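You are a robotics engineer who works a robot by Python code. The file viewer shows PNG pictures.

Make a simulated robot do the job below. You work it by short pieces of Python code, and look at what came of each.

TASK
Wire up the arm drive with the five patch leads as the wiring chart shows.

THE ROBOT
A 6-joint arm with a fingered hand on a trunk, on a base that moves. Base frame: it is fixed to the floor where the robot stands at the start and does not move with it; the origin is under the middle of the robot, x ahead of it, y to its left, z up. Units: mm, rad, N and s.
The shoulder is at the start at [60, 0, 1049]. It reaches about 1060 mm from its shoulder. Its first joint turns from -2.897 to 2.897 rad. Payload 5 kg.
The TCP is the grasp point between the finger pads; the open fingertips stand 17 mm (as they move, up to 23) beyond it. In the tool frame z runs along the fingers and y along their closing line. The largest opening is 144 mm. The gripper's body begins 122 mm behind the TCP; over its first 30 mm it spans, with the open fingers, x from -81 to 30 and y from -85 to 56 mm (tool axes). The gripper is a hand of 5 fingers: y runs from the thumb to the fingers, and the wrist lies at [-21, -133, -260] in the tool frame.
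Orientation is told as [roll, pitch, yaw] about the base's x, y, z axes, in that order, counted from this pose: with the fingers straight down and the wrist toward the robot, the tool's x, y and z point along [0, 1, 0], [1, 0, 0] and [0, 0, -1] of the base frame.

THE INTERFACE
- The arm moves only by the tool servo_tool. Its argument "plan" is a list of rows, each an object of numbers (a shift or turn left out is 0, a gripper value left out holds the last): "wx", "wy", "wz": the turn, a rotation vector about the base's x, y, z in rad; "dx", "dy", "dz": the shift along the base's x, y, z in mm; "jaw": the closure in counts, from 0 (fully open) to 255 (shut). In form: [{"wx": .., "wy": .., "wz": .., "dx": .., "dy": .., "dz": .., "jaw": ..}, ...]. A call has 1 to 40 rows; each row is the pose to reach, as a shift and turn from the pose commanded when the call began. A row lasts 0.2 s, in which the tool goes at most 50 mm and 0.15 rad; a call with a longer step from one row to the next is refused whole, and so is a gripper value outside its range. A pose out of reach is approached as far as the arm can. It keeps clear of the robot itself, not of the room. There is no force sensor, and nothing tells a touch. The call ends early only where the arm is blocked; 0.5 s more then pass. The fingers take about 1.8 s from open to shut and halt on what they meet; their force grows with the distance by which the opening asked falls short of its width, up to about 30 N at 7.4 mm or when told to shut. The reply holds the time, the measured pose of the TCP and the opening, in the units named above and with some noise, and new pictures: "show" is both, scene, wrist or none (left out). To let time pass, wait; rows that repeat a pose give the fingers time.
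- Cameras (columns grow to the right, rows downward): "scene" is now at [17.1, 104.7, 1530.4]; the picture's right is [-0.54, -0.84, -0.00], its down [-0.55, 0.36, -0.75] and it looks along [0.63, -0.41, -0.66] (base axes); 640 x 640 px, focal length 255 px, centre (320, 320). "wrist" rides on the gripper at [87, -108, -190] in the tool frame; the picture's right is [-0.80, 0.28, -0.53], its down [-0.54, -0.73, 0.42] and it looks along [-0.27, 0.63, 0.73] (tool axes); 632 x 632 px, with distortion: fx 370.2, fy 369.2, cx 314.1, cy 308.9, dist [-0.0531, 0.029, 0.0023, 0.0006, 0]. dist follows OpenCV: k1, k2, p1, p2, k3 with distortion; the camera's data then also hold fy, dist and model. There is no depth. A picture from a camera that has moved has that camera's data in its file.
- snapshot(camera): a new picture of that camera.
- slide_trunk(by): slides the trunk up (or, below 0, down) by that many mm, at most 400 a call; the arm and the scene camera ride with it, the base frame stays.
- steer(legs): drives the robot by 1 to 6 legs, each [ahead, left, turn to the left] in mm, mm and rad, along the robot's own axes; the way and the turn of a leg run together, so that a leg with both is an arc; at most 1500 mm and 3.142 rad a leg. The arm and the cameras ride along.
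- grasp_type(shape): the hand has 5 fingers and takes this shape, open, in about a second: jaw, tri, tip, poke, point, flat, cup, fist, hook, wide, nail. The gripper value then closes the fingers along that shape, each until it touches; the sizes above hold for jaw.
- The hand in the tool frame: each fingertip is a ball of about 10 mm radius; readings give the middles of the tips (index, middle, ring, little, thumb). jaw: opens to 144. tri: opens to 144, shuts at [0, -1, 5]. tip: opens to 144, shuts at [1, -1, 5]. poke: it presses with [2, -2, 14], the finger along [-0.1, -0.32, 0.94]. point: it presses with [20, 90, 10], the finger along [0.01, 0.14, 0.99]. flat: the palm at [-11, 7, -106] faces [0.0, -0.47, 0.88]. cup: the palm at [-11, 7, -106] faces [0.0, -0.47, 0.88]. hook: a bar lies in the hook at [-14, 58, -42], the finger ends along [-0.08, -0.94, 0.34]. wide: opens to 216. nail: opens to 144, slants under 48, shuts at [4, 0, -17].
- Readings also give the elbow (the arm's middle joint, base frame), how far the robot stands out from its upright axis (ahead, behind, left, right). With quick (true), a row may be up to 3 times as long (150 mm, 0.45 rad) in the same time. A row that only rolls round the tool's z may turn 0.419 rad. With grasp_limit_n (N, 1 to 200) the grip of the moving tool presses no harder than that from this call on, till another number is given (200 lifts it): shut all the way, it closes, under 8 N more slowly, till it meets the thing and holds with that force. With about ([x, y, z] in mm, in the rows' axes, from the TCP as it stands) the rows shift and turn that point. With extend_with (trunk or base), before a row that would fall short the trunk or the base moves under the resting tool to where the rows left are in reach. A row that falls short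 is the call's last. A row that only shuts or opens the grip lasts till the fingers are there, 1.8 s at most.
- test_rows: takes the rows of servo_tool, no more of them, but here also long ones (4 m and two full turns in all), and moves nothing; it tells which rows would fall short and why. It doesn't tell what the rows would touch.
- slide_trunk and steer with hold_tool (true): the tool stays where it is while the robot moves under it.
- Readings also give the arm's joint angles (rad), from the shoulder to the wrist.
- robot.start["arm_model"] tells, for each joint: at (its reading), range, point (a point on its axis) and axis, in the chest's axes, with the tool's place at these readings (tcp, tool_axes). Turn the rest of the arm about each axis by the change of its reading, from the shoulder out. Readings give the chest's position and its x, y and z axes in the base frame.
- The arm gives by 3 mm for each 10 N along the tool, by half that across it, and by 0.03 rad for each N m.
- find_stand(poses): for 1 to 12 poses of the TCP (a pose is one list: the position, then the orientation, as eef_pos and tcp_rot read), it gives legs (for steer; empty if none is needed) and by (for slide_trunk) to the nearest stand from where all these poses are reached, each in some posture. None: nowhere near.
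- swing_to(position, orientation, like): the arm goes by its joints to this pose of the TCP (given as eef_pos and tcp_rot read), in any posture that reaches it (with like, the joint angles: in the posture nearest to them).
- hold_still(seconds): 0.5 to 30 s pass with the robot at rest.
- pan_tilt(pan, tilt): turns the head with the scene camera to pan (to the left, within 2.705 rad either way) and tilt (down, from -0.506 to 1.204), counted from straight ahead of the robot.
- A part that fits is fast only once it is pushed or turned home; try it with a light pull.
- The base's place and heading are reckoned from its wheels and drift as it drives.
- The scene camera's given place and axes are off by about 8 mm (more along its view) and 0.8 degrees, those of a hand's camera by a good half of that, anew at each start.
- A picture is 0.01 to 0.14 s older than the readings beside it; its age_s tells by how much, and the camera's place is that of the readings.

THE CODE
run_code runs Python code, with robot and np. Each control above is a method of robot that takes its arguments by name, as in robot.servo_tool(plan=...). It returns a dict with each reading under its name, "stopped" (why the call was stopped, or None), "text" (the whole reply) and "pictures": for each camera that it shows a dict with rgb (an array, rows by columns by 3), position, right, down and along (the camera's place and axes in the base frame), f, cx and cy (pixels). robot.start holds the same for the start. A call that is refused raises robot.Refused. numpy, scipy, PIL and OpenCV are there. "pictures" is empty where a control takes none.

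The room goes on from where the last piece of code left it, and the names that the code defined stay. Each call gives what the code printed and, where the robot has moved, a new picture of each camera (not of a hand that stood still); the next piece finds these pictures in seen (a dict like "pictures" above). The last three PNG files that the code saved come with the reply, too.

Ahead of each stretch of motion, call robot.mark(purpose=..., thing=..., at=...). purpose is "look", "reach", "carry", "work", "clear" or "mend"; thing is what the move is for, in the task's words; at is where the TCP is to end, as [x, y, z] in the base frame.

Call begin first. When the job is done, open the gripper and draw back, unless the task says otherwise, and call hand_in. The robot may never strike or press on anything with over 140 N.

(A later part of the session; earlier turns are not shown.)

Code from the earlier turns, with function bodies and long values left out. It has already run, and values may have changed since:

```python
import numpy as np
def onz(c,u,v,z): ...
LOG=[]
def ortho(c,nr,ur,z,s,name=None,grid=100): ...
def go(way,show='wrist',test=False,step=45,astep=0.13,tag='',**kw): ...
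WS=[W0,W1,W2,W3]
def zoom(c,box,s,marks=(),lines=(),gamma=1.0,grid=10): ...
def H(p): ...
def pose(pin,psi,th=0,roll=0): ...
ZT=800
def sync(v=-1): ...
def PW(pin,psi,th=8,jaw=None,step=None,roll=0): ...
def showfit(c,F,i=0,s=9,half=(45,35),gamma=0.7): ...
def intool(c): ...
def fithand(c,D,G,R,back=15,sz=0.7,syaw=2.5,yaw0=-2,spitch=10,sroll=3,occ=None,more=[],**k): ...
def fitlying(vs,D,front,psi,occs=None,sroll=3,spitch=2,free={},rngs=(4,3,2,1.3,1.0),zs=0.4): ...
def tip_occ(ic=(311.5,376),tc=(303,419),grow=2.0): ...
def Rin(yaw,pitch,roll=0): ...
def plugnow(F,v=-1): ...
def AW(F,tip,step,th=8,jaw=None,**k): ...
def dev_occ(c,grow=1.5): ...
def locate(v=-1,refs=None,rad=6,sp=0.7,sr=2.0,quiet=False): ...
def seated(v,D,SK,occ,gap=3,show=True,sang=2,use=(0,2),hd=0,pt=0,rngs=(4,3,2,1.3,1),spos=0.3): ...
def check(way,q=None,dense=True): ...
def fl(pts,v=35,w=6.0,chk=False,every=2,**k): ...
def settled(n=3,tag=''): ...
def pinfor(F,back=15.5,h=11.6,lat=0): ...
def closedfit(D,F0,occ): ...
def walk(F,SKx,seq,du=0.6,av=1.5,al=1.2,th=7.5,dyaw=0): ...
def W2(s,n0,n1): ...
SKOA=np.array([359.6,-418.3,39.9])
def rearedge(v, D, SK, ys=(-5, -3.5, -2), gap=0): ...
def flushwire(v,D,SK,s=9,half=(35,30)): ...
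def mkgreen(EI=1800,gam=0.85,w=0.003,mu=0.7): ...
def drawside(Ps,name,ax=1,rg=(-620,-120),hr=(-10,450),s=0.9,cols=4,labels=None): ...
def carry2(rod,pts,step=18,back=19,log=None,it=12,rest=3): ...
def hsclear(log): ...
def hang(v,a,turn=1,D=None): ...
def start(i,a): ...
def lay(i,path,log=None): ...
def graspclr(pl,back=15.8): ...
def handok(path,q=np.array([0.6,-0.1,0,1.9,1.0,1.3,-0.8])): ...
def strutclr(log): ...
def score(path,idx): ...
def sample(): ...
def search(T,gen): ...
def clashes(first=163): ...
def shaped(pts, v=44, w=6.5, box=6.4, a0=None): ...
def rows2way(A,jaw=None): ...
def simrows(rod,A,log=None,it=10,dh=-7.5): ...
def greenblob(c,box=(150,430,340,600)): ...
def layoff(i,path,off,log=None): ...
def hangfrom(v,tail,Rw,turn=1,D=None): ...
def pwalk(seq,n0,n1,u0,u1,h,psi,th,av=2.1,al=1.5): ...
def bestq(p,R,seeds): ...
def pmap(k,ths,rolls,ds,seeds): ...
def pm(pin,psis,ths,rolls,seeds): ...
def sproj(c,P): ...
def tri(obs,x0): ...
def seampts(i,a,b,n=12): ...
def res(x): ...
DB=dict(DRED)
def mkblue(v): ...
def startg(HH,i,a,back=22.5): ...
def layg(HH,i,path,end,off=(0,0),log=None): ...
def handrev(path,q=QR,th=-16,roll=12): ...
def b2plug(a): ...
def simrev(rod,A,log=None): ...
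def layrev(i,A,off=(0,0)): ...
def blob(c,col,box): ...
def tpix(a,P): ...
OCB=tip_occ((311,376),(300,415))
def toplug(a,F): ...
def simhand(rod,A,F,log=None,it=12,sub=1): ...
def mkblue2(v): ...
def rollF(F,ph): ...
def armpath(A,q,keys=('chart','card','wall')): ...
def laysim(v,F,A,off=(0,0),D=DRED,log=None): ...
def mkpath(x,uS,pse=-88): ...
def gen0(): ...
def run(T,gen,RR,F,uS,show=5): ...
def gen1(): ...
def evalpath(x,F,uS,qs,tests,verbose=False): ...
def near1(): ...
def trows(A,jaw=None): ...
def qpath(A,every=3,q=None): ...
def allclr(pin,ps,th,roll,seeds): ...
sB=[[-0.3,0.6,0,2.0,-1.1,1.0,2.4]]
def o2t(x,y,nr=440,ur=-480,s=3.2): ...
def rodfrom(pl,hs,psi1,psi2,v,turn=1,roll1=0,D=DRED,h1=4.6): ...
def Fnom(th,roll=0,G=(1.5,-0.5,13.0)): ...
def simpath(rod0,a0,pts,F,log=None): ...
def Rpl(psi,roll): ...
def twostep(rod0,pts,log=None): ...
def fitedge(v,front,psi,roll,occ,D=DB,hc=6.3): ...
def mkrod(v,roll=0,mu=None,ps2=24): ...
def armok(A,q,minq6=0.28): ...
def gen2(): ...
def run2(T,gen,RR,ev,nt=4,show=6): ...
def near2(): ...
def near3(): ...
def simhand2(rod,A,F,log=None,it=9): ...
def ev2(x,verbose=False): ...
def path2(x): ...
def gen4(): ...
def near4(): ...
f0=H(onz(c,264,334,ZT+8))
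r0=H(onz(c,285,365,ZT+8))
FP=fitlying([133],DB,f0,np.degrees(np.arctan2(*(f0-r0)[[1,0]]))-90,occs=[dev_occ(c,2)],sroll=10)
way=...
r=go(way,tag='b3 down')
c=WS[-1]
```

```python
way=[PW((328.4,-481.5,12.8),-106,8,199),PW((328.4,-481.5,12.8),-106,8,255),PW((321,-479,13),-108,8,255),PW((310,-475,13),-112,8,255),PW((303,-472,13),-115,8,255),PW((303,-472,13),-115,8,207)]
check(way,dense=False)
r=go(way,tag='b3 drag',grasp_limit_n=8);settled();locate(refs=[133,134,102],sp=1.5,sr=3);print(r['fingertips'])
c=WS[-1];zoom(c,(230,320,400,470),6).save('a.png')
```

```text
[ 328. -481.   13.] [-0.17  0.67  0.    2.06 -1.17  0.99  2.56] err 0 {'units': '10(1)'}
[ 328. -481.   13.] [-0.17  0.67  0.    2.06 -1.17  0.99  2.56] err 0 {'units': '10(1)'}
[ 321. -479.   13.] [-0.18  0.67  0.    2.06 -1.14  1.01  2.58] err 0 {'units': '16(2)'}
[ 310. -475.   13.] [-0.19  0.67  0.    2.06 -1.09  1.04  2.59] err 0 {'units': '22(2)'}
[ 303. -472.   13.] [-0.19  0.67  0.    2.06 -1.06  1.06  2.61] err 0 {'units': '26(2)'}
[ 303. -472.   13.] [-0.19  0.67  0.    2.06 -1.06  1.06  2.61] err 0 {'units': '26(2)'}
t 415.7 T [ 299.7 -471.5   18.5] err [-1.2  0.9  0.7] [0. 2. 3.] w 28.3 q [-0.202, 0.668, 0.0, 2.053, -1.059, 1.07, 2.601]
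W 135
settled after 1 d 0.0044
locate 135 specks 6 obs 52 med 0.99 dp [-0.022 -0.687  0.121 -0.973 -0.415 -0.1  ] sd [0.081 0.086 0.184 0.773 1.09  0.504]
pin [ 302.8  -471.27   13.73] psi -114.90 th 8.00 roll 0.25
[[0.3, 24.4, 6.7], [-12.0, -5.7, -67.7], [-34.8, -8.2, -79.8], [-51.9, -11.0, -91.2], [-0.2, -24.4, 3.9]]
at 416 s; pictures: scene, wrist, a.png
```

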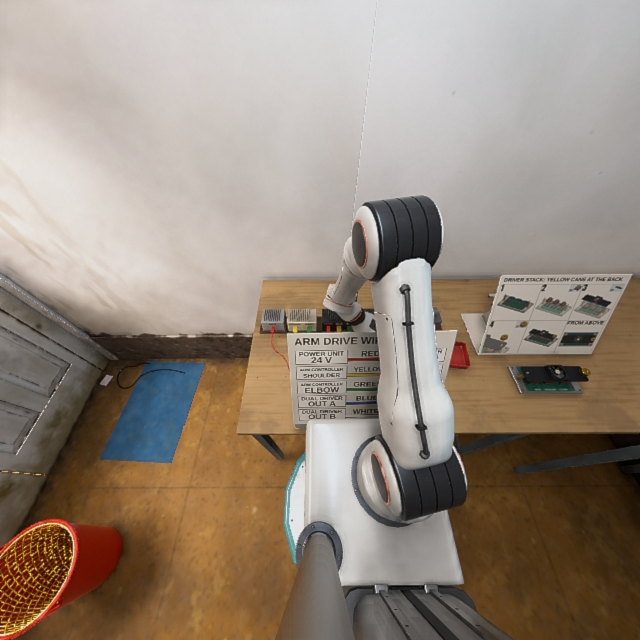

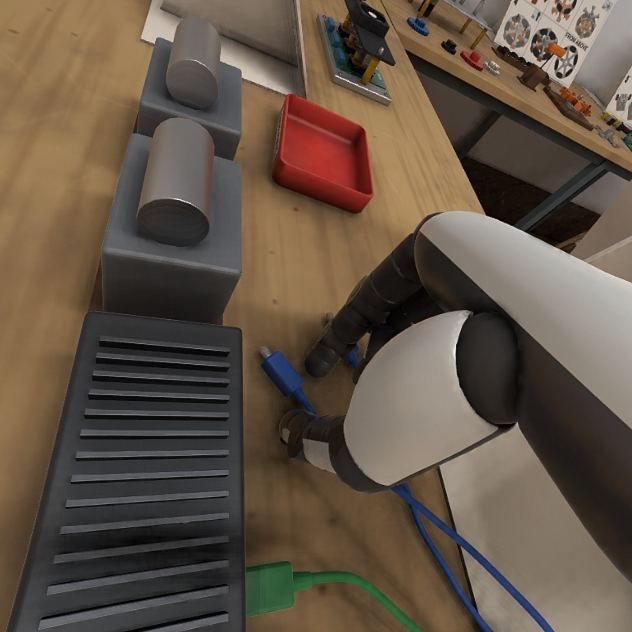

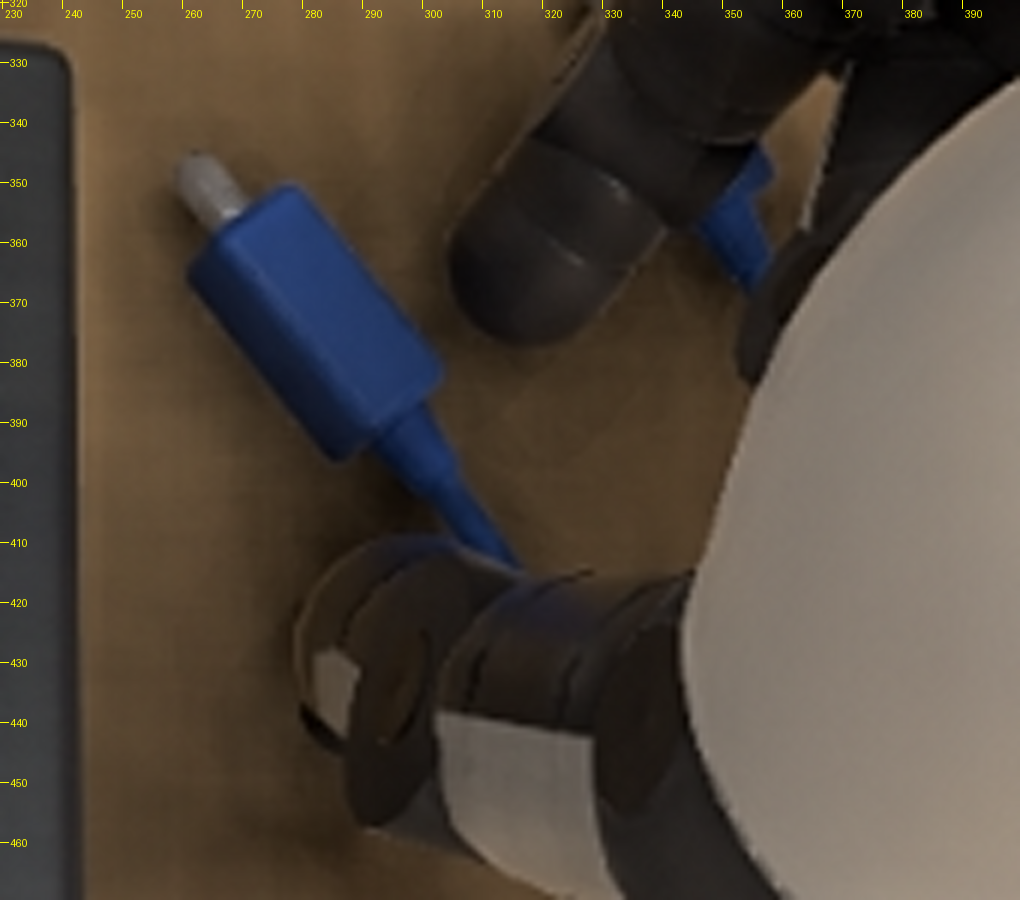

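```python
c=WS[135];ortho(c,(160,380),(-600,-320),ZT+4,4,'o.png',20)
f0=H(onz(c,270,356,ZT+8));r0=H(onz(c,296,386,ZT+8));ps0=np.degrees(np.arctan2(*(f0-r0)[[1,0]]))-90
FP=fitlying([135],DB,f0,ps0,occs=[dev_occ(c,2)],sroll=10);showfit(c,FP).save('a.png');g=pinfor(FP,16,12,0);print(g)
for ro in(0,):
  for ps in(-120,-126,-132,-138,-144): print(ps,[allclr(g,ps,th,ro,sB).split(' q')[0] for th in(4,8,14)])
print(H(onz(c,329,316,ZT+5)),H(onz(c,352,352,ZT+8)))
```

```text
front [ 323.65 -498.09    4.28] psi -142.3 pitch up -0.0 roll 8.4 cost 11/149 {}
[ 313.868 -485.436   12.   ]
-120 ['un  8(2)', 'un 11(2)', 'un 17(2)']
-126 ['un  3(2)', 'un  6(2)', 'un 11(2)']
-132 ['un -1(2)', 'un  2(2)', 'un  6(2)']
-138 ['un -4(1)', 'un -2(2)', 'un  1(2)']
-144 ['un -7(1)', 'un -5(1)', 'un -3(2)']
[ 273.209 -536.532    5.   ] [ 259.978 -505.912    8.   ]
at 416 s; pictures: o.png, a.png
```

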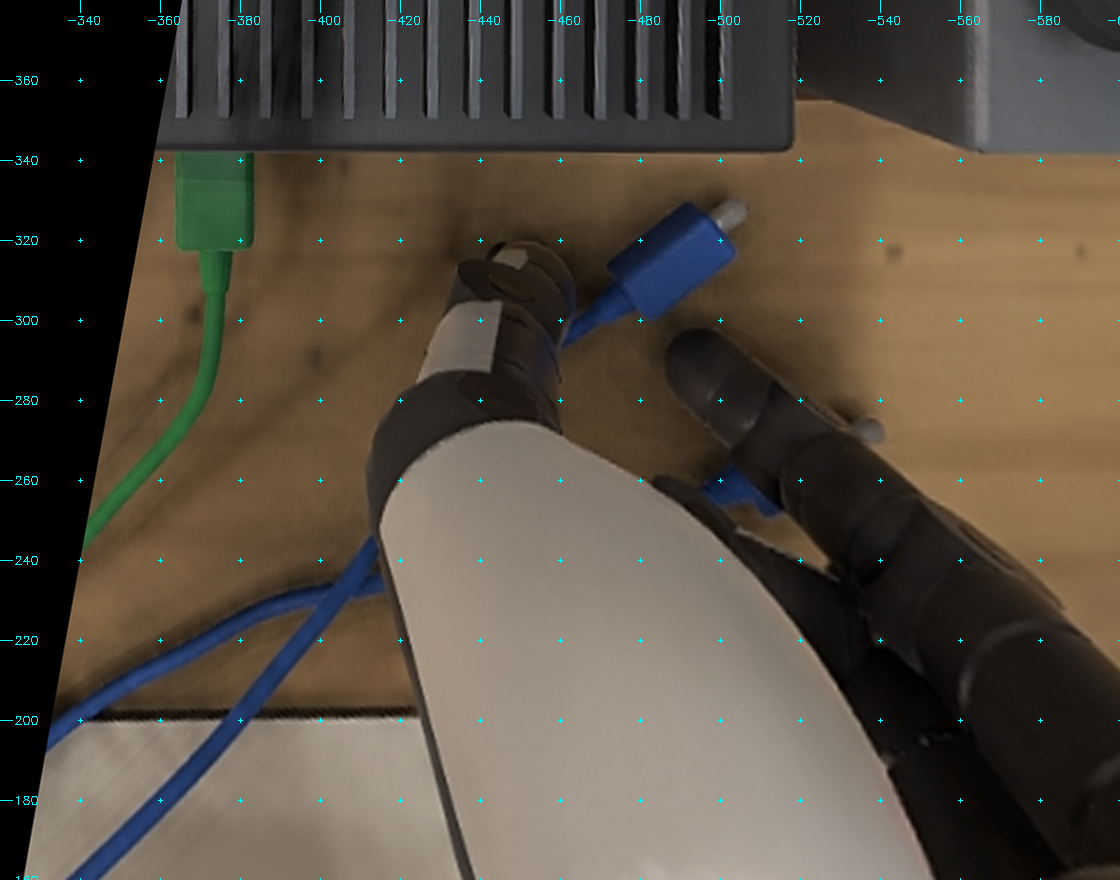

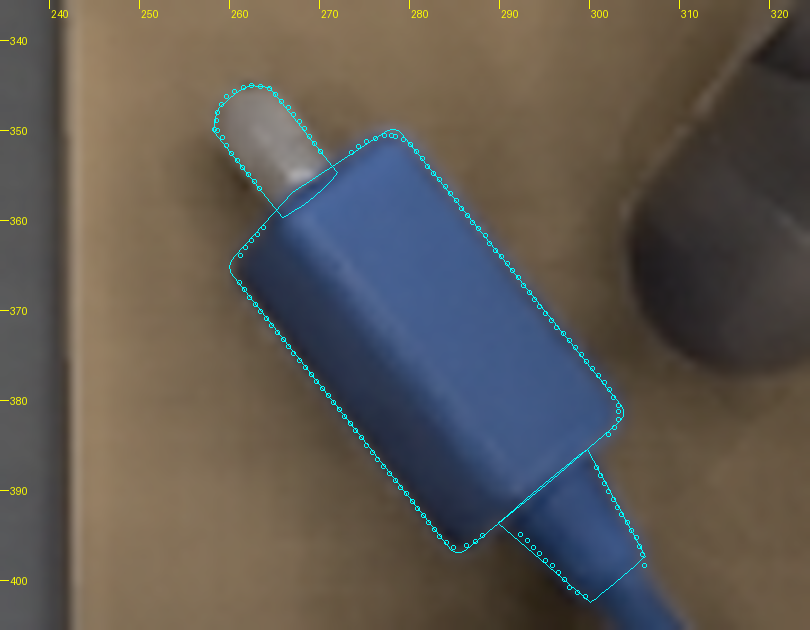

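```python
sync();yv=np.array([np.cos(np.radians(-142)),np.sin(np.radians(-142)),0])
g0=g+3.5*yv;g1=g+12.5*yv
way=[PW((303.5,-473,24),-117,8,207),PW((309,-483,27),-124,8,206),PW((g0[0],g0[1],21),-129,8,206),PW((g0[0],g0[1],13.6),-131,8,206),PW((*(g0+g1)[:2]/2,13.4),-137,8,207),PW((g1[0],g1[1],13.2),-143,8,210)]
check(way,dense=False)
robot.mark(purpose='reach',thing='first blue plug',at=[float(x) for x in way[-1][0]])
r=go(way,tag='b3 side');settled();locate(refs=[135,133,102],sp=1.5,sr=3);print(r['fingertips'])
c=WS[-1];FP=fitlying([len(WS)-1],DB,FP['front']+5*yv,-144,occs=[tip_occ((316,366),(298,424),1.5)|dev_occ(c,2)],sroll=10,rngs=(7,5,4,3,2,1.3,1));showfit(c,FP).save('a.png');print(pinfor(FP,16,12,0))
```

```text
[ 304. -473.   24.] [-0.19  0.65  0.    2.05 -1.04  1.1   2.58] err 0 {'units': '27(1)'}
[ 309. -483.   27.] [-0.16  0.67  0.    1.98 -0.98  1.16  2.56] err 0 {'units': '17(1)'}
[ 311. -488.   21.] [-0.14  0.71  0.    1.93 -0.94  1.2   2.57] err 0 {'units': '10(1)'}
[ 311. -488.   14.] [-0.13  0.73  0.    1.91 -0.93  1.21  2.59] err 0 {'units': '6(2)'}
[ 308. -490.   13.] [-0.11  0.75  0.    1.88 -0.88  1.25  2.6 ] err 0 {'units': '5(2)'}
[ 304. -493.   13.] [-0.09  0.76  0.    1.85 -0.84  1.3   2.62] err 0 {'units': '4(2)'}
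t 417.4 T [ 302.2 -491.8   17. ] err [ 0.1  0.6 -1. ] [ 1.  4. -6.] w 25.7 q [-0.098, 0.768, 0.0, 1.84, -0.834, 1.306, 2.62]
W 136
settled after 6 d 0.0107
locate 136 specks 6 obs 18 med 0.41 dp [ 0.067  0.221  0.996  0.082 -0.234 -0.804] sd [0.118 0.131 0.175 1.491 2.215 0.714]
pin [ 303.77 -493.06   12.86] psi -143.26 th 8.02 roll 0.05
[[0.9, 19.2, 4.9], [-12.7, -6.0, -69.9], [-35.3, -9.3, -81.1], [-51.4, -11.2, -89.6], [-0.2, -19.8, 2.7]]
front [ 313.15 -507.54    4.35] psi -143.1 pitch up 0.3 roll 8.6 cost 11/115 {}
[ 303.534 -494.757   12.   ]
at 418 s; pictures: scene, wrist, a.png
```

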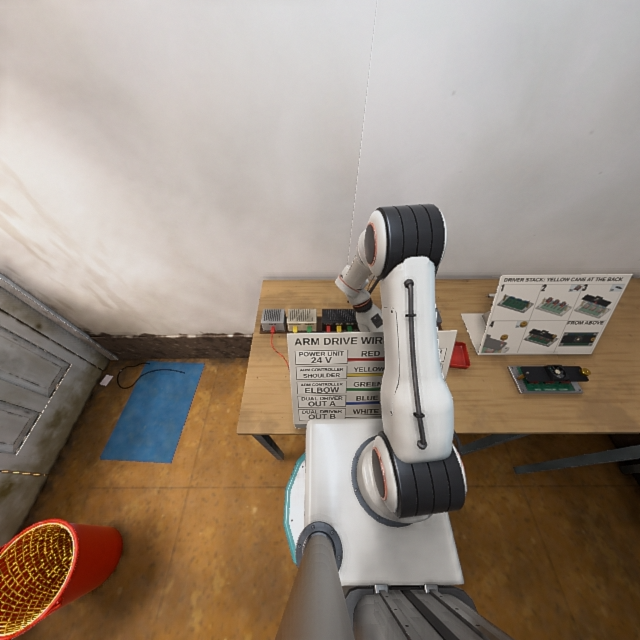

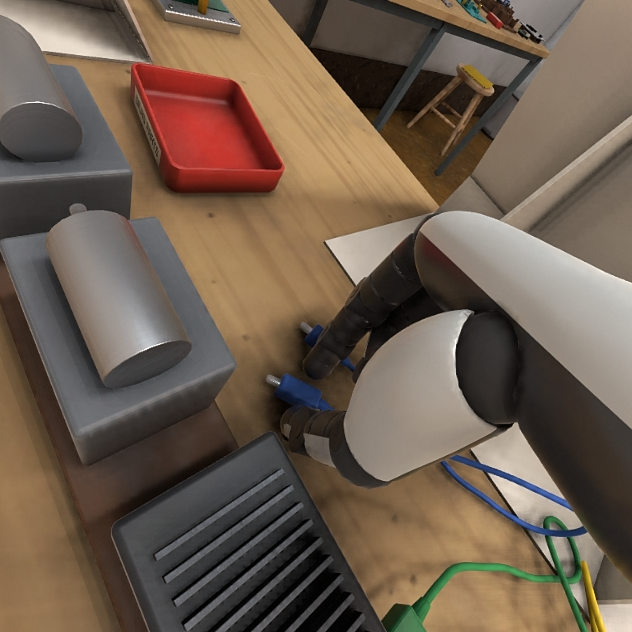

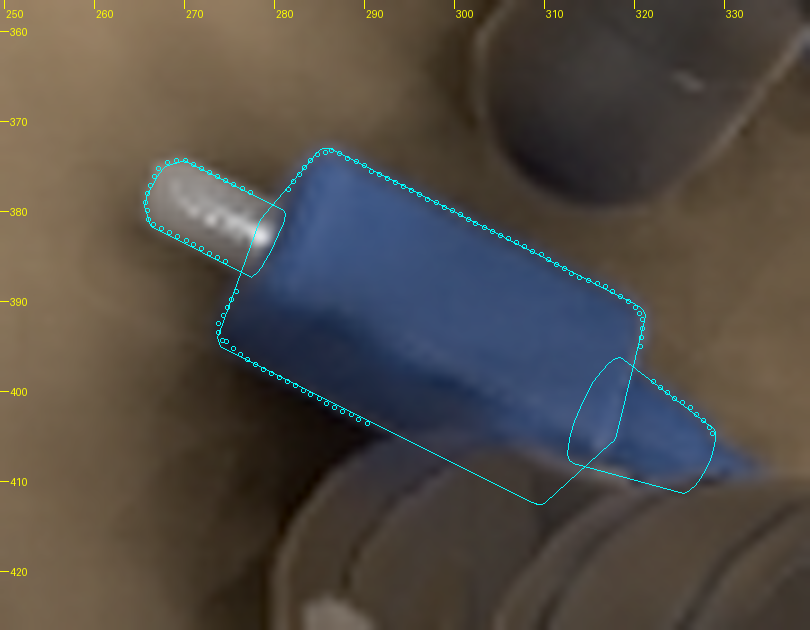

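```python
sync();g=pinfor(FP,16.5,11,-0.5);print(g)
way=[PW((g[0],g[1],11.0),-143,8,210),PW((g[0],g[1],10.8),-143,8,210),PW((g[0],g[1],10.8),-143,8,255),PW((g[0],g[1],10.8),-143,8,255)]
r=go(way,tag='b3 close',grasp_limit_n=25);settled();locate(refs=[136,135],sp=1.5,sr=3);print(r['fingertips'])
c=WS[-1];print([H(c['tp']+c['tR']@np.array(r['fingertips'][k])).round(1) for k in(0,4)]);FP=closedfit(DB,FP,OCB)
```

```text
[ 303.633 -494.057   11.   ]
t 419.8 T [ 302.7 -493.2   17. ] err [ 0.9 -0.1  1.4] [ 5. -3. -3.] w 10.1 q [-0.093, 0.768, 0.0, 1.841, -0.833, 1.293, 2.616]
W 137
settled after 4 d 0.0056
locate 137 specks 6 obs 91 med 1.03 dp [-0.292 -0.608  1.334 -1.639 -2.732 -0.482] sd [0.057 0.051 0.102 0.534 0.722 0.337]
pin [ 305.41 -495.     12.24] psi -143.24 th 8.03 roll -0.41
[[6.7, 11.8, 4.6], [-12.8, -6.0, -73.9], [-35.0, -9.9, -85.4], [-50.5, -9.9, -93.7], [-2.7, -15.6, 2.7]]
[array([ 298.5, -507.1,   13.3]), array([ 314.7, -483.1,   14.1])]
front [ 312.6  -505.93    4.31] psi -138.5 pitch up -0.1 roll 0.1 cost 3/19 {}
G [-1.98  1.06 12.56] tip [21.8  -0.92 15.95] ypr [-4.7  8.1 -0.3]
at 420 s; pictures: scene, wrist, a.png
```

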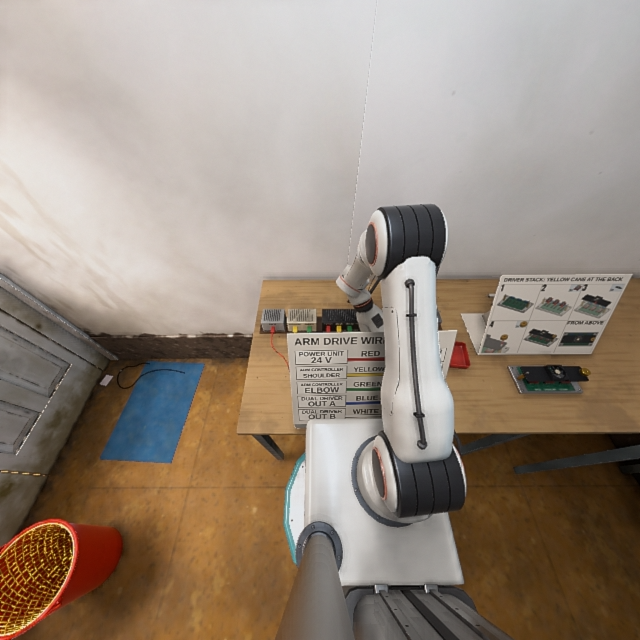

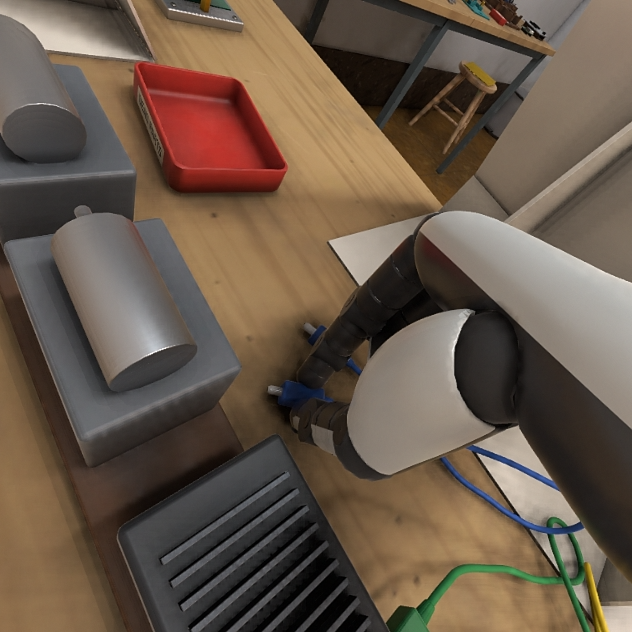

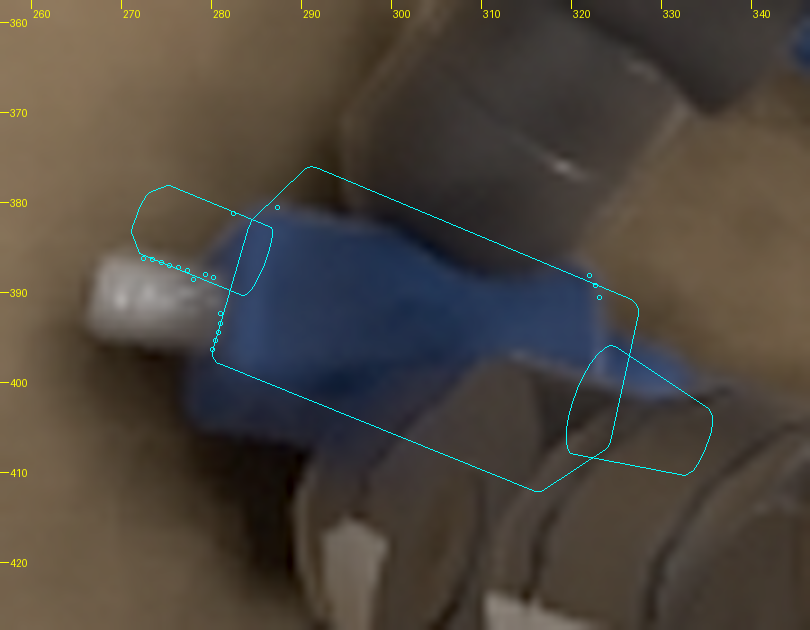

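```python
occ=tip_occ((309,374),(310,419),1.5)
FP=closedfit(DB,dict(front=(316.5,-506),psi=-127),occ)
for t,r_ in LOG:
    if 'fingertips' in r_ and r_.get('shape')=='tip' and r_['width']<16: ft=np.array(r_['fingertips']);print('%-14s'%t,r_['width'],ft[0].tolist(),ft[4].tolist(),'shear %.1f'%(ft[0,0]-ft[4,0]))
```

```text
front [ 317.09 -503.93    4.34] psi -125.9 pitch up 1.3 roll 4.0 cost 10/83 {}
G [-0.31 -0.49 13.14] tip [22.53 -7.68 15.86] ypr [-17.4   6.8   3.8]
red shut2      9.7 [1.3, 14.3, 6.1] [0.2, -21.0, 5.1] shear 1.1
red lift2      5.4 [2.2, 10.2, 7.2] [0.1, -17.6, 3.3] shear 2.1
red pre3       5.9 [2.2, 10.2, 7.2] [0.7, -17.8, 4.1] shear 1.5
red in1        5.6 [1.7, 8.9, 5.8] [2.2, -15.8, 4.6] shear -0.5
red in2        5.7 [3.9, 9.7, 5.8] [0.7, -13.8, 2.5] shear 3.2
red back       5.5 [3.9, 8.7, 6.4] [2.8, -15.1, 4.6] shear 1.1
red in3        5.4 [2.1, 8.7, 4.9] [0.4, -16.2, 4.0] shear 1.7
red back2      5.1 [2.0, 9.5, 5.2] [1.2, -16.0, 3.3] shear 0.8
red in4        5.5 [1.8, 8.1, 4.7] [1.3, -16.1, 4.2] shear 0.5
red in5        5.0 [3.0, 9.6, 5.4] [1.4, -14.9, 3.3] shear 1.6
red in6        5.0 [1.6, 9.9, 6.8] [1.2, -14.0, 3.4] shear 0.4
red home       7.9 [2.5, 11.7, 5.8] [-3.5, -14.6, 3.1] shear 6.0
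red pull       8.6 [1.4, 12.7, 5.8] [0.7, -15.8, 3.4] shear 0.7
red home2      7.3 [1.1, 13.9, 5.9] [-0.1, -14.3, 4.2] shear 1.2
red unwedge    8.3 [0.3, 13.2, 5.4] [1.1, -16.5, 3.9] shear -0.8
red gentle     8.2 [0.3, 13.2, 5.4] [-2.2, -16.0, 3.6] shear 2.5
red up         6.6 [0.3, 13.2, 5.4] [-2.2, -16.0, 3.6] shear 2.5
red dn         7.4 [1.6, 13.0, 6.3] [0.1, -16.2, 4.3] shear 1.5
red hard       5.6 [1.0, 12.6, 5.1] [-2.1, -13.6, 2.6] shear 3.1
red rock       6.6 [1.0, 12.6, 5.1] [0.4, -14.9, 3.9] shear 0.6
red pull2      6.6 [1.0, 12.6, 5.1] [1.1, -15.6, 3.2] shear -0.1
close red B    8.5 [1.7, 14.1, 5.2] [0.4, -14.5, 3.6] shear 1.3
redB front     7.9 [1.2, 14.3, 6.0] [3.1, -14.7, 4.1] shear -1.9
redB pre       7.6 [2.1, 14.4, 6.3] [0.7, -14.2, 4.5] shear 1.4
redB in1       8.8 [2.8, 15.6, 6.5] [3.1, -13.3, 3.7] shear -0.3
redB in2       8.0 [0.6, 14.7, 6.2] [-0.9, -12.5, 4.4] shear 1.5
redB rock      8.8 [0.5, 13.6, 5.4] [0.6, -13.6, 4.4] shear -0.1
redB pull      8.1 [0.9, 13.6, 5.9] [1.3, -15.4, 3.9] shear -0.4
yel1 close     5.8 [0.5, 16.5, 7.0] [0.8, -17.4, 4.6] shear -0.3
yel1 front     6.8 [1.1, 13.9, 6.3] [1.8, -17.2, 4.8] shear -0.7
yel1 in1       7.6 [2.1, 15.2, 6.3] [1.8, -17.2, 4.8] shear 0.3
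yel1 in2       7.2 [2.1, 15.2, 6.3] [1.0, -14.6, 3.7] shear 1.1
yel1 in3       6.9 [2.1, 15.2, 6.3] [1.0, -14.6, 3.7] shear 1.1
yel1 in4       6.7 [1.5, 15.4, 6.3] [-0.1, -14.7, 4.3] shear 1.6
yel1 in5       6.7 [1.5, 15.4, 6.3] [-0.1, -14.7, 4.3] shear 1.6
yel1 pull      6.8 [1.5, 15.4, 6.3] [1.0, -14.7, 4.0] shear 0.5
yel2 close side 12.9 [1.9, 14.8, 5.6] [-0.2, -14.5, 3.8] shear 2.1
yel2 lean      13.0 [1.9, 14.8, 5.6] [0.8, -14.3, 3.2] shear 1.1
yel2 set       13.0 [1.9, 14.8, 5.6] [0.0, -13.0, 3.0] shear 1.9
yel2 close side2 12.6 [1.9, 12.9, 5.4] [-0.1, -14.8, 3.0] shear 2.0
yel2 loop      10.9 [0.7, 14.2, 4.9] [-0.6, -15.3, 3.6] shear 1.3
yel2 lower     12.9 [1.8, 15.0, 5.0] [1.3, -15.6, 3.2] shear 0.5
g1 close       9.0 [1.8, 13.2, 6.5] [-0.1, -17.2, 3.6] shear 1.9
g1 high        9.0 [1.8, 13.2, 6.5] [-0.1, -17.2, 3.6] shear 1.9
wait           9.2 [1.8, 13.2, 6.5] [-0.1, -17.2, 3.6] shear 1.9
wait           9.2 [1.8, 13.2, 6.5] [-0.1, -17.2, 3.6] shear 1.9
g1 front       9.2 [1.8, 13.2, 6.5] [-0.1, -17.2, 3.6] shear 1.9
g1 in1         8.5 [1.8, 13.2, 6.5] [-0.7, -17.0, 4.5] shear 2.5
g1 in2         7.2 [0.7, 13.7, 5.4] [-1.6, -16.0, 3.6] shear 2.3
g1 in3         8.4 [0.7, 13.7, 5.4] [-2.4, -16.2, 2.6] shear 3.1
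g1 in4         8.3 [0.7, 13.7, 5.4] [-2.4, -16.1, 3.0] shear 3.1
g1 pull        8.4 [2.1, 14.1, 6.1] [-0.1, -16.1, 3.0] shear 2.2
g2 close       12.8 [3.0, 14.1, 4.7] [-0.3, -16.1, 4.4] shear 3.3
g2 front       12.7 [1.3, 14.6, 5.0] [2.8, -16.8, 3.6] shear -1.5
g2 in1         12.4 [2.1, 15.1, 4.8] [0.1, -16.6, 4.1] shear 2.0
g2 realign     11.4 [1.1, 15.0, 4.8] [1.1, -17.3, 3.8] shear 0.0
g2 in2         12.6 [2.6, 15.3, 5.6] [0.4, -16.0, 3.6] shear 2.2
g2 in3         9.1 [16.1, 11.1, 5.0] [4.7, -14.2, 4.0] shear 11.4
g2 home        9.3 [0.5, 15.4, 6.0] [-1.7, -15.2, 4.1] shear 2.2
g2 pull        9.1 [0.5, 15.4, 6.0] [0.7, -16.1, 4.1] shear -0.2
b1 close       7.1 [1.2, 12.4, 6.7] [0.9, -14.1, 3.0] shear 0.3
b1 close2      9.1 [1.0, 15.7, 6.3] [0.6, -12.5, 3.6] shear 0.4
b1 up          0.0 [2.5, 8.0, 6.2] [-0.5, -6.6, 4.3] shear 3.0
b1 close3      6.9 [0.7, 13.3, 6.4] [-1.8, -14.0, 4.3] shear 2.5
b1 half        7.1 [0.7, 13.3, 6.4] [0.7, -16.0, 3.7] shear 0.0
b1 up2         7.9 [0.7, 13.3, 6.4] [0.9, -16.4, 3.4] shear -0.2
b land         0.0 [1.6, 8.9, 6.2] [1.3, -11.4, 3.3] shear 0.3
b2 close       8.8 [1.0, 12.4, 4.8] [0.8, -15.0, 4.1] shear 0.2
b2 close2      6.4 [2.0, 9.0, 5.2] [1.7, -18.3, 3.3] shear 0.3
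b2 front       3.9 [2.2, 10.1, 5.5] [3.1, -18.3, 4.7] shear -0.9
b2 in1         4.9 [2.2, 10.1, 5.5] [1.3, -18.2, 5.0] shear 0.9
b2 in2         5.5 [2.0, 8.0, 4.8] [-0.3, -16.1, 4.1] shear 2.3
b3 close       10.1 [6.7, 11.8, 4.6] [-2.7, -15.6, 2.7] shear 9.4
at 420 s; pictures: a.png
```

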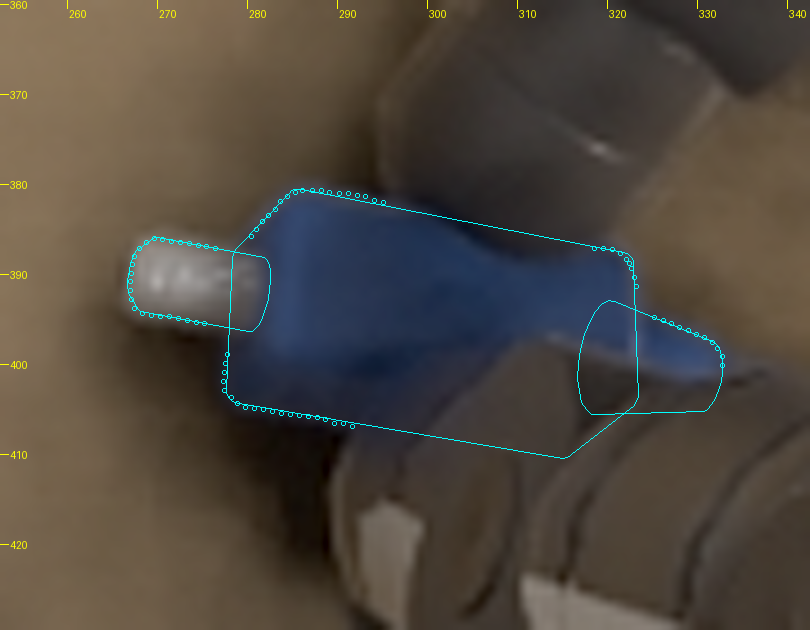

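```python
p=[(304,-493,22,-141,8,0),(308,-470,42,-122,8,0),(318,-430,49,-98,8,0),(323,-420,48.5,-93,8,0)]
fl(p,v=22,w=7,chk=True)
robot.mark(purpose='carry',thing='first blue plug to OUT A',at=[float(x) for x in pose((323,-420,48.5),-93,8)[0]])
r=fl(p,v=22,w=7,tag='b3 front',grasp_limit_n=13);settled();locate(refs=[130,96,97],sp=1.5,sr=3);print(r['fingertips'])
c=WS[-1];zoom(c,(250,350,360,440),8).save('a.png')
```

```text
10 rows
0 [ 304. -494.   18.] [-0.1   0.75  0.    1.86 -0.85  1.29  2.61] err 0 {'units': '7(2)'}
2 [ 306. -484.   35.] [-0.14  0.68  0.    1.93 -0.91  1.25  2.57] err 0 {'units': '16(1)'}
4 [ 309. -465.   43.] [-0.2   0.62  0.    2.02 -1.    1.16  2.54] err 0 {'units': '22(0)'}
6 [ 314. -444.   48.] [-0.26  0.57  0.    2.1  -1.1   1.07  2.52] err 0 {'units': '26(0)'}
8 [ 321. -424.   49.] [-0.3   0.55  0.    2.15 -1.18  0.99  2.51] err 0 {'units': '25(0)'}
9 [ 323. -420.   48.] [-0.31  0.54  0.    2.15 -1.2   0.98  2.51] err 0 {'units': '24(0)'}
t 422.7 T [ 321.  -421.3   53.3] err [-0.3 -0.3 -0. ] [-0. -1.  3.] w 8.4 q [-0.309, 0.546, 0.0, 2.147, -1.203, 0.981, 2.503]
W 138
settled after 1 d 0.0030
locate 138 specks 10 obs 110 med 0.45 dp [ 0.297 -1.288  0.089  0.125 -0.725  1.251] sd [0.086 0.142 0.26  0.636 0.746 0.383]
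pin [ 323.67 -420.65   47.98] psi -92.89 th 8.11 roll -0.07
[[0.9, 12.6, 5.7], [-11.9, -3.3, -83.7], [-36.6, -6.4, -92.7], [-51.5, -8.2, -100.6], [1.8, -16.7, 4.0]]
at 423 s; pictures: scene, wrist, a.png
```

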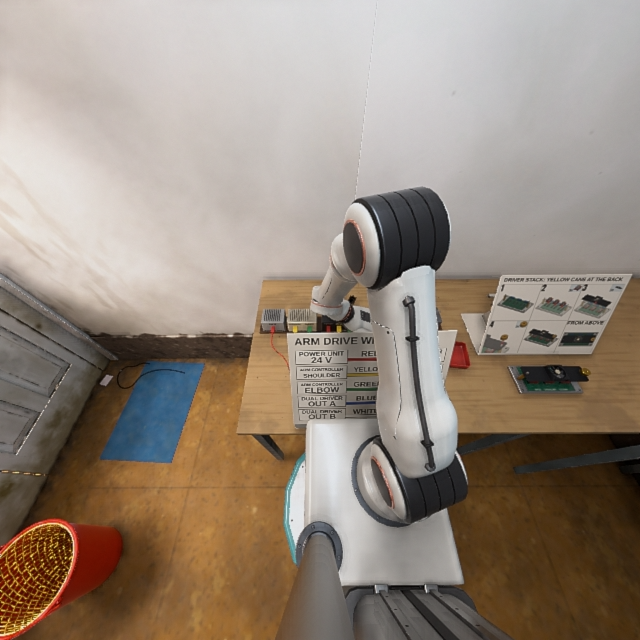

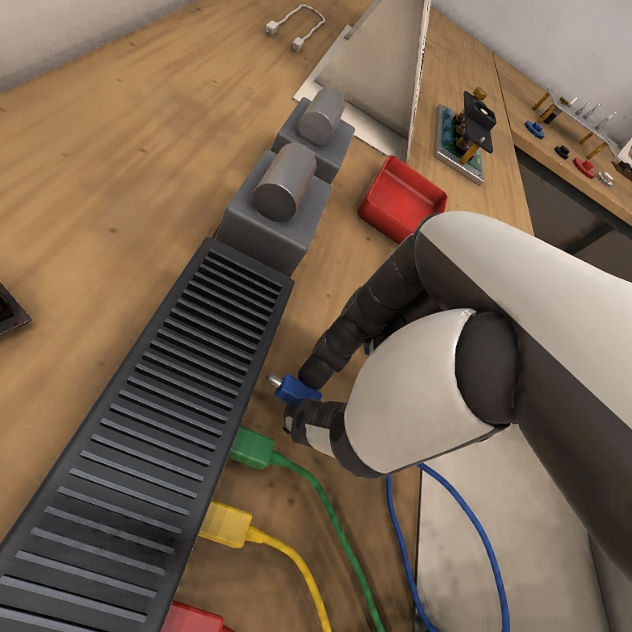

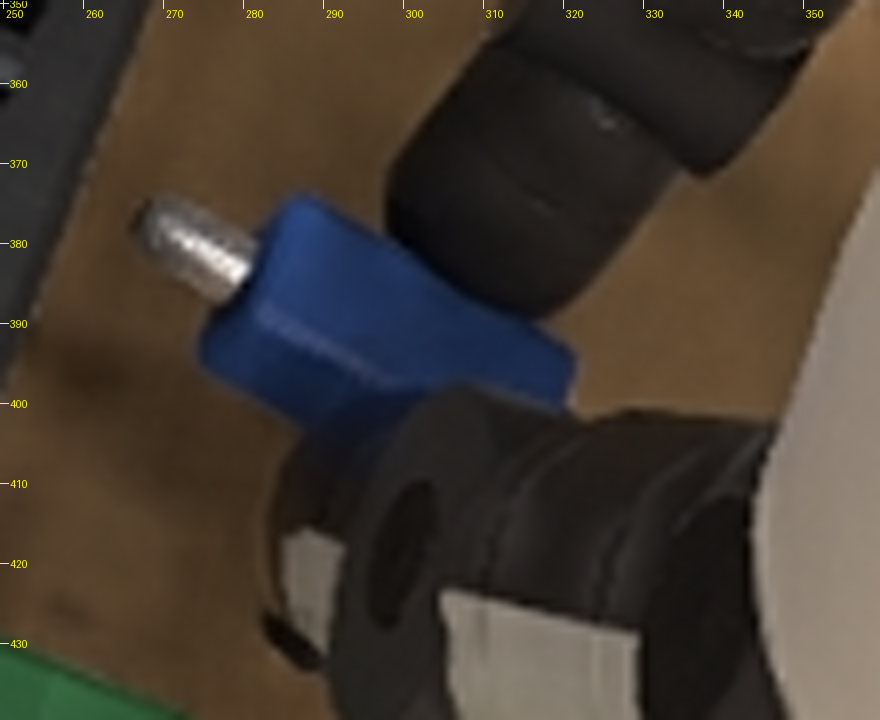

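```python
c=WS[-1];OC2=tip_occ((312,375),(305,420),1.8)
FPa=fithand(c,DB,np.array([1.5,-0.5,12.9]),Rin(4,8,4),occ=OC2,sz=0.5,syaw=10,yaw0=3,rngs=(5,4,3,2,1.3,1.0));showfit(intool(c),FPa,0).save('a.png');plugnow(FPa)
F_=fithand(c,DB,np.array([1.5,-0.5,12.9]),FPa['R'],occ=OC2,sz=5,syaw=10,yaw0=3,rngs=(2,1.3,1.0));plugnow(F_)
```

```text
G [ 1.9  -1.09 12.92] tip [25.92 -0.52 14.78] ypr [1.4 4.4 3.9] sd [0.14 0.5  0.8  1.72 2.11 1.41] cost 6/79
tip [ 349.67 -422.43   41.81] heading left -4.3 pitch up 3.7 roll 4.1
G [ 1.98 -1.18 12.73] tip [26.04 -0.81 14.22] ypr [0.9 3.5 3.6] sd [0.42 1.06 1.71 1.9  2.39 1.56] cost 6/79
tip [ 349.71 -422.14   42.39] heading left -3.8 pitch up 4.6 roll 3.7
at 423 s; pictures: a.png
```

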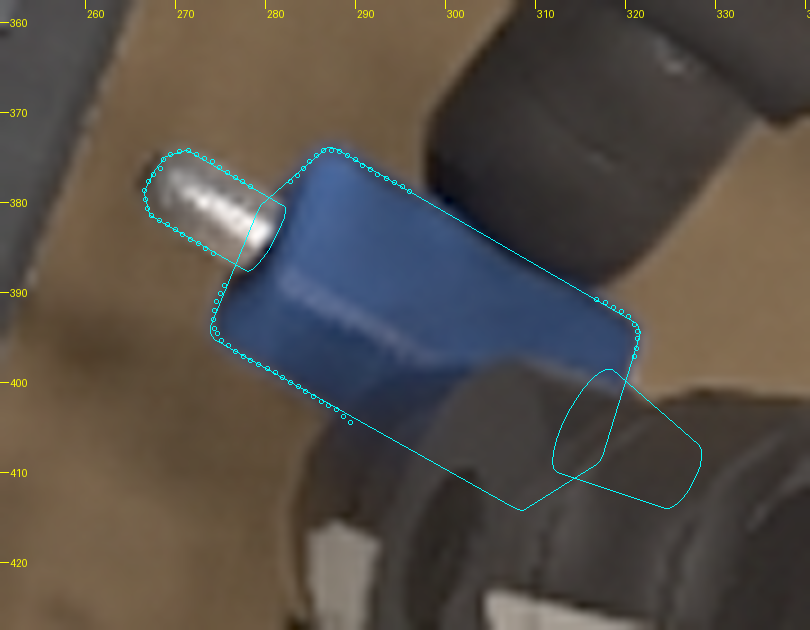

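```python
sync();FPa=fithand(WS[-1],DB,np.array([1.5,-0.5,12.9]),Rin(2,6.5,4),occ=OC2,sz=0.4,syaw=10,yaw0=2,spitch=3,rngs=(3,2,1.3,1.0))
way=[AW(FPa,(353.5,-419.3,40.3),50,th=6.5),AW(FPa,(356,-418.2,39.8),50,th=5.5),AW(FPa,(357.8,-418.2,39.8),50,th=5.5)]
robot.mark(purpose='work',thing='first blue plug into OUT A',at=[float(x) for x in AW(FPa,(368.7,-418.3,39.9),50,th=5.5)[0]])
r=go(way,tag='b3 in0');settled();locate(refs=[138,130,97],sp=1.0,sr=2.5);print(r['fingertips'])
c=WS[-1];FPb=fithand(c,DB,FPa['G'],FPa['R'],occ=OC2|dev_occ(c,2.5),sz=0.3,syaw=8,yaw0=1,spitch=2,rngs=(3,2,1.3,1.0));plugnow(FPb);showfit(intool(c),FPb,0).save('a.png')
```

```text
G [ 1.88 -1.09 12.92] tip [25.88 -0.38 15.06] ypr [1.7 5.1 3.9] sd [0.15 0.41 0.65 1.72 1.84 1.26] cost 6/79
t 423.6 T [ 330.1 -417.8   50.6] err [-0.3  1.7 -1.7] [-0.  5.  1.] w 7.6 q [-0.298, 0.559, 0.0, 2.117, -1.201, 0.976, 2.391]
W 139
settled after 1 d 0.0037
locate 139 specks 8 obs 115 med 0.29 dp [ 0.276 -0.173 -0.242  0.302 -0.459  0.046] sd [0.07  0.137 0.257 0.603 0.961 0.409]
pin [ 331.59 -417.94   46.47] psi -88.26 th 5.27 roll -0.00
[[2.3, 12.6, 6.3], [-11.9, -2.5, -82.4], [-36.6, -6.4, -92.7], [-51.5, -8.2, -100.6], [-0.2, -17.2, 3.6]]
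G [ 1.6  -0.67 12.94] tip [25.63 -1.27 14.71] ypr [-1.4  4.2  2.8] sd [0.14 0.32 0.51 1.61 1.51 1.08] cost 5/53
tip [ 356.98 -416.9    39.06] heading left 3.2 pitch up 1.1 roll 2.8
at 424 s; pictures: scene, wrist, a.png
```

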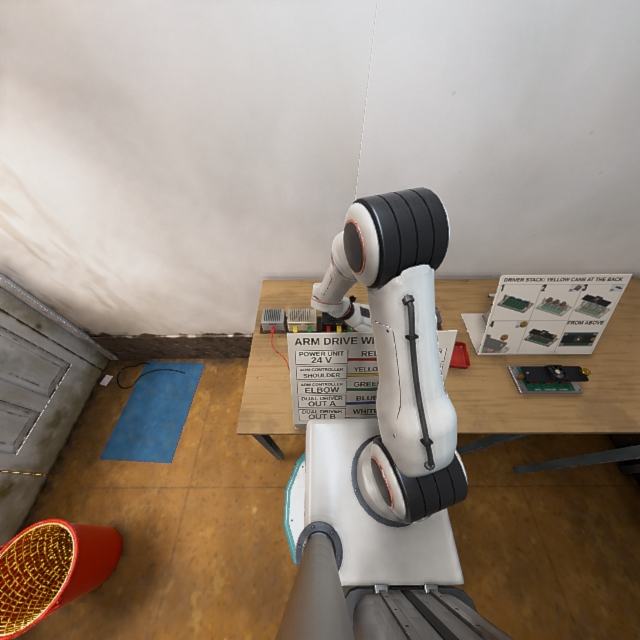

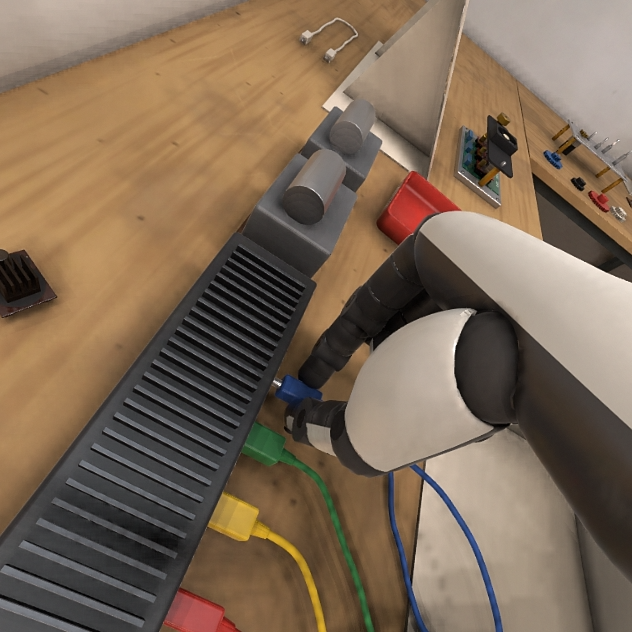

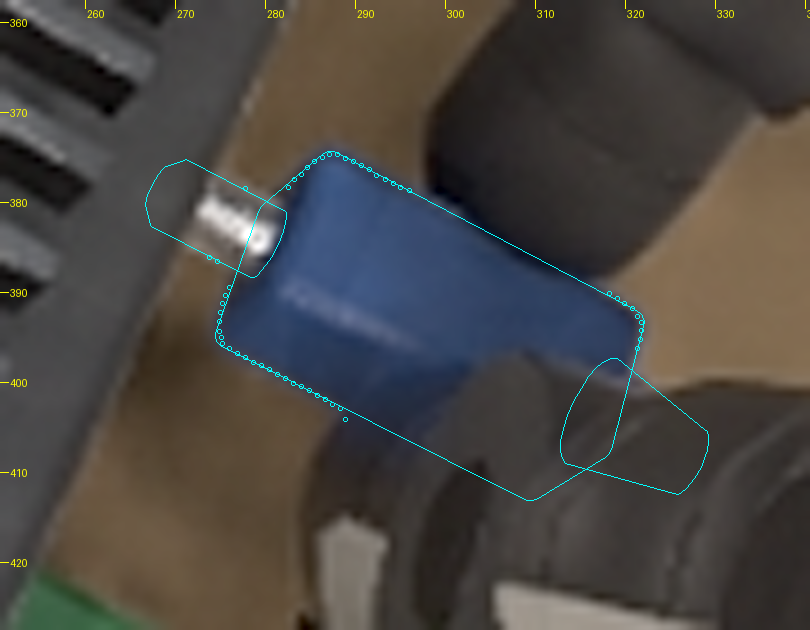

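```python
sync()
way=[AW(FPb,(358,-418.1,39.8),50,th=5,dyaw=1),AW(FPb,(360,-418.1,39.7),50,th=5,dyaw=1),AW(FPb,(362,-418.0,39.7),50,th=5,dyaw=1),AW(FPb,(364,-417.9,39.7),50,th=5,dyaw=1)]
r=go(way,tag='b3 in1');settled();locate(refs=[139,138,98],sp=1.0,sr=2.5);print(r['fingertips'])
c=WS[-1];FPc=fithand(c,DB,FPb['G'],FPb['R'],occ=OC2|dev_occ(c,2.5),sz=0.3,syaw=8,yaw0=0,spitch=2,use=(0,2),rngs=(4,3,2,1.3,1.0));plugnow(FPc);showfit(intool(c),FPc,0).save('a.png')
```

```text
t 424.9 T [ 335.  -419.1   52.4] err [-2.2  0.3  0.3] [-3. -2. -2.] w 9.3 q [-0.297, 0.574, 0.0, 2.08, -1.171, 1.009, 2.37]
W 140
settled after 1 d 0.0038
locate 140 specks 8 obs 122 med 0.29 dp [ 0.951 -0.291  0.243  0.88  -0.307  0.69 ] sd [0.062 0.111 0.218 0.552 0.876 0.389]
pin [ 336.95 -418.31   47.79] psi -90.41 th 5.11 roll 0.11
[[2.3, 12.6, 6.3], [-11.9, -2.5, -82.4], [-36.6, -6.4, -92.7], [-51.5, -8.2, -100.6], [-1.2, -15.3, 3.9]]
G [ 0.19  0.33 12.93] tip [24.19 -1.13 14.51] ypr [-3.5  3.8  4. ] sd [0.26 0.33 0.54 1.88 1.69 1.16] cost 2/30
tip [ 360.89 -418.36   40.38] heading left 3.1 pitch up 1.3 roll 3.8
at 425 s; pictures: scene, wrist, a.png
```

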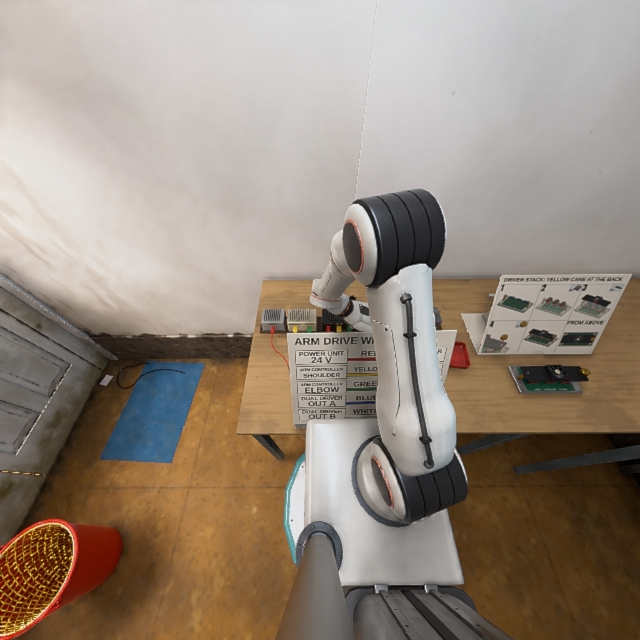

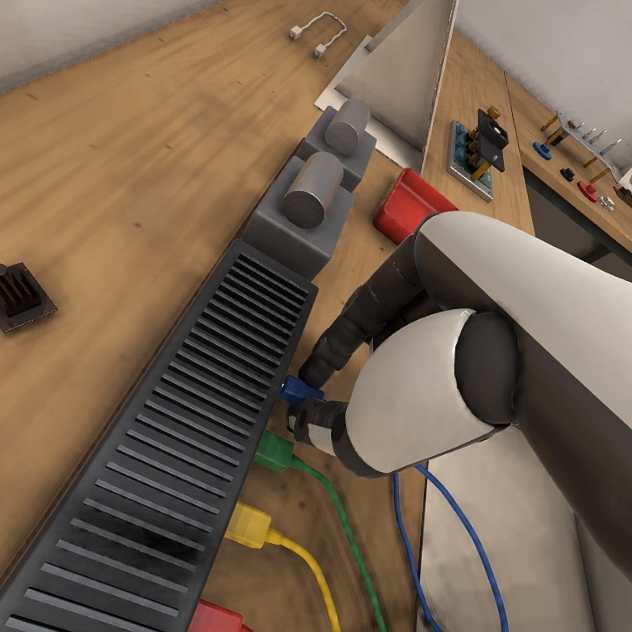

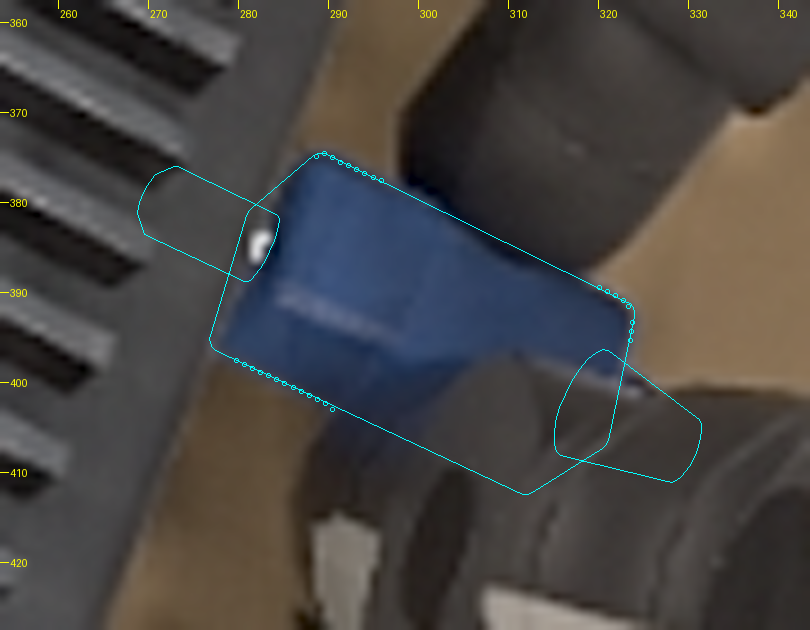

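```python
way=walk(FPb,SKOA,W2('LUDRLUD',366,371.3),du=1.0,av=2.0,al=1.5,th=5,dyaw=0)
r=go(way,tag='b3 in2',grasp_limit_n=18);settled();locate(refs=[140,139,99],sp=1.0,sr=2.5);print(r['fingertips'])
c=WS[-1];S=seated(-1,DB,SKOA,OC2,gap=3,rngs=(5,4,3,2,1.3,1));print(rearedge(-1,DB,SKOA));flushwire(-1,DB,SKOA).save('b.png')
```

```text
t 428.2 T [ 339.5 -419.3   54. ] err [-5.1 -0.4  1.7] [ 3.  5. -4.] w 9.8 q [-0.29, 0.583, 0.0, 2.054, -1.145, 1.026, 2.344]
W 141
settled after 1 d 0.0045
locate 141 specks 7 obs 131 med 0.41 dp [-0.259 -0.415 -1.019  0.726 -2.528  1.52 ] sd [0.058 0.09  0.191 0.613 0.879 0.408]
pin [ 340.85 -417.87   48.64] psi -91.72 th 4.80 roll -0.24
[[2.0, 12.5, 5.8], [-11.9, -2.5, -82.4], [-36.6, -6.4, -92.7], [-51.5, -8.2, -100.6], [-2.4, -14.9, 2.8]]
front [ 354.33 -418.62   40.07] gap 5.27 +- 0.38 heading 3.3 pitch -1.8 roll 1.8 n 17 cost 9
in tool: axis at x=1 [ 1.    0.5  13.18] back 12.9 ypr [-5.   6.6  1.4]
[3.95 3.95 3.1 ]
at 428 s; pictures: scene, wrist, a.png, b.png
```

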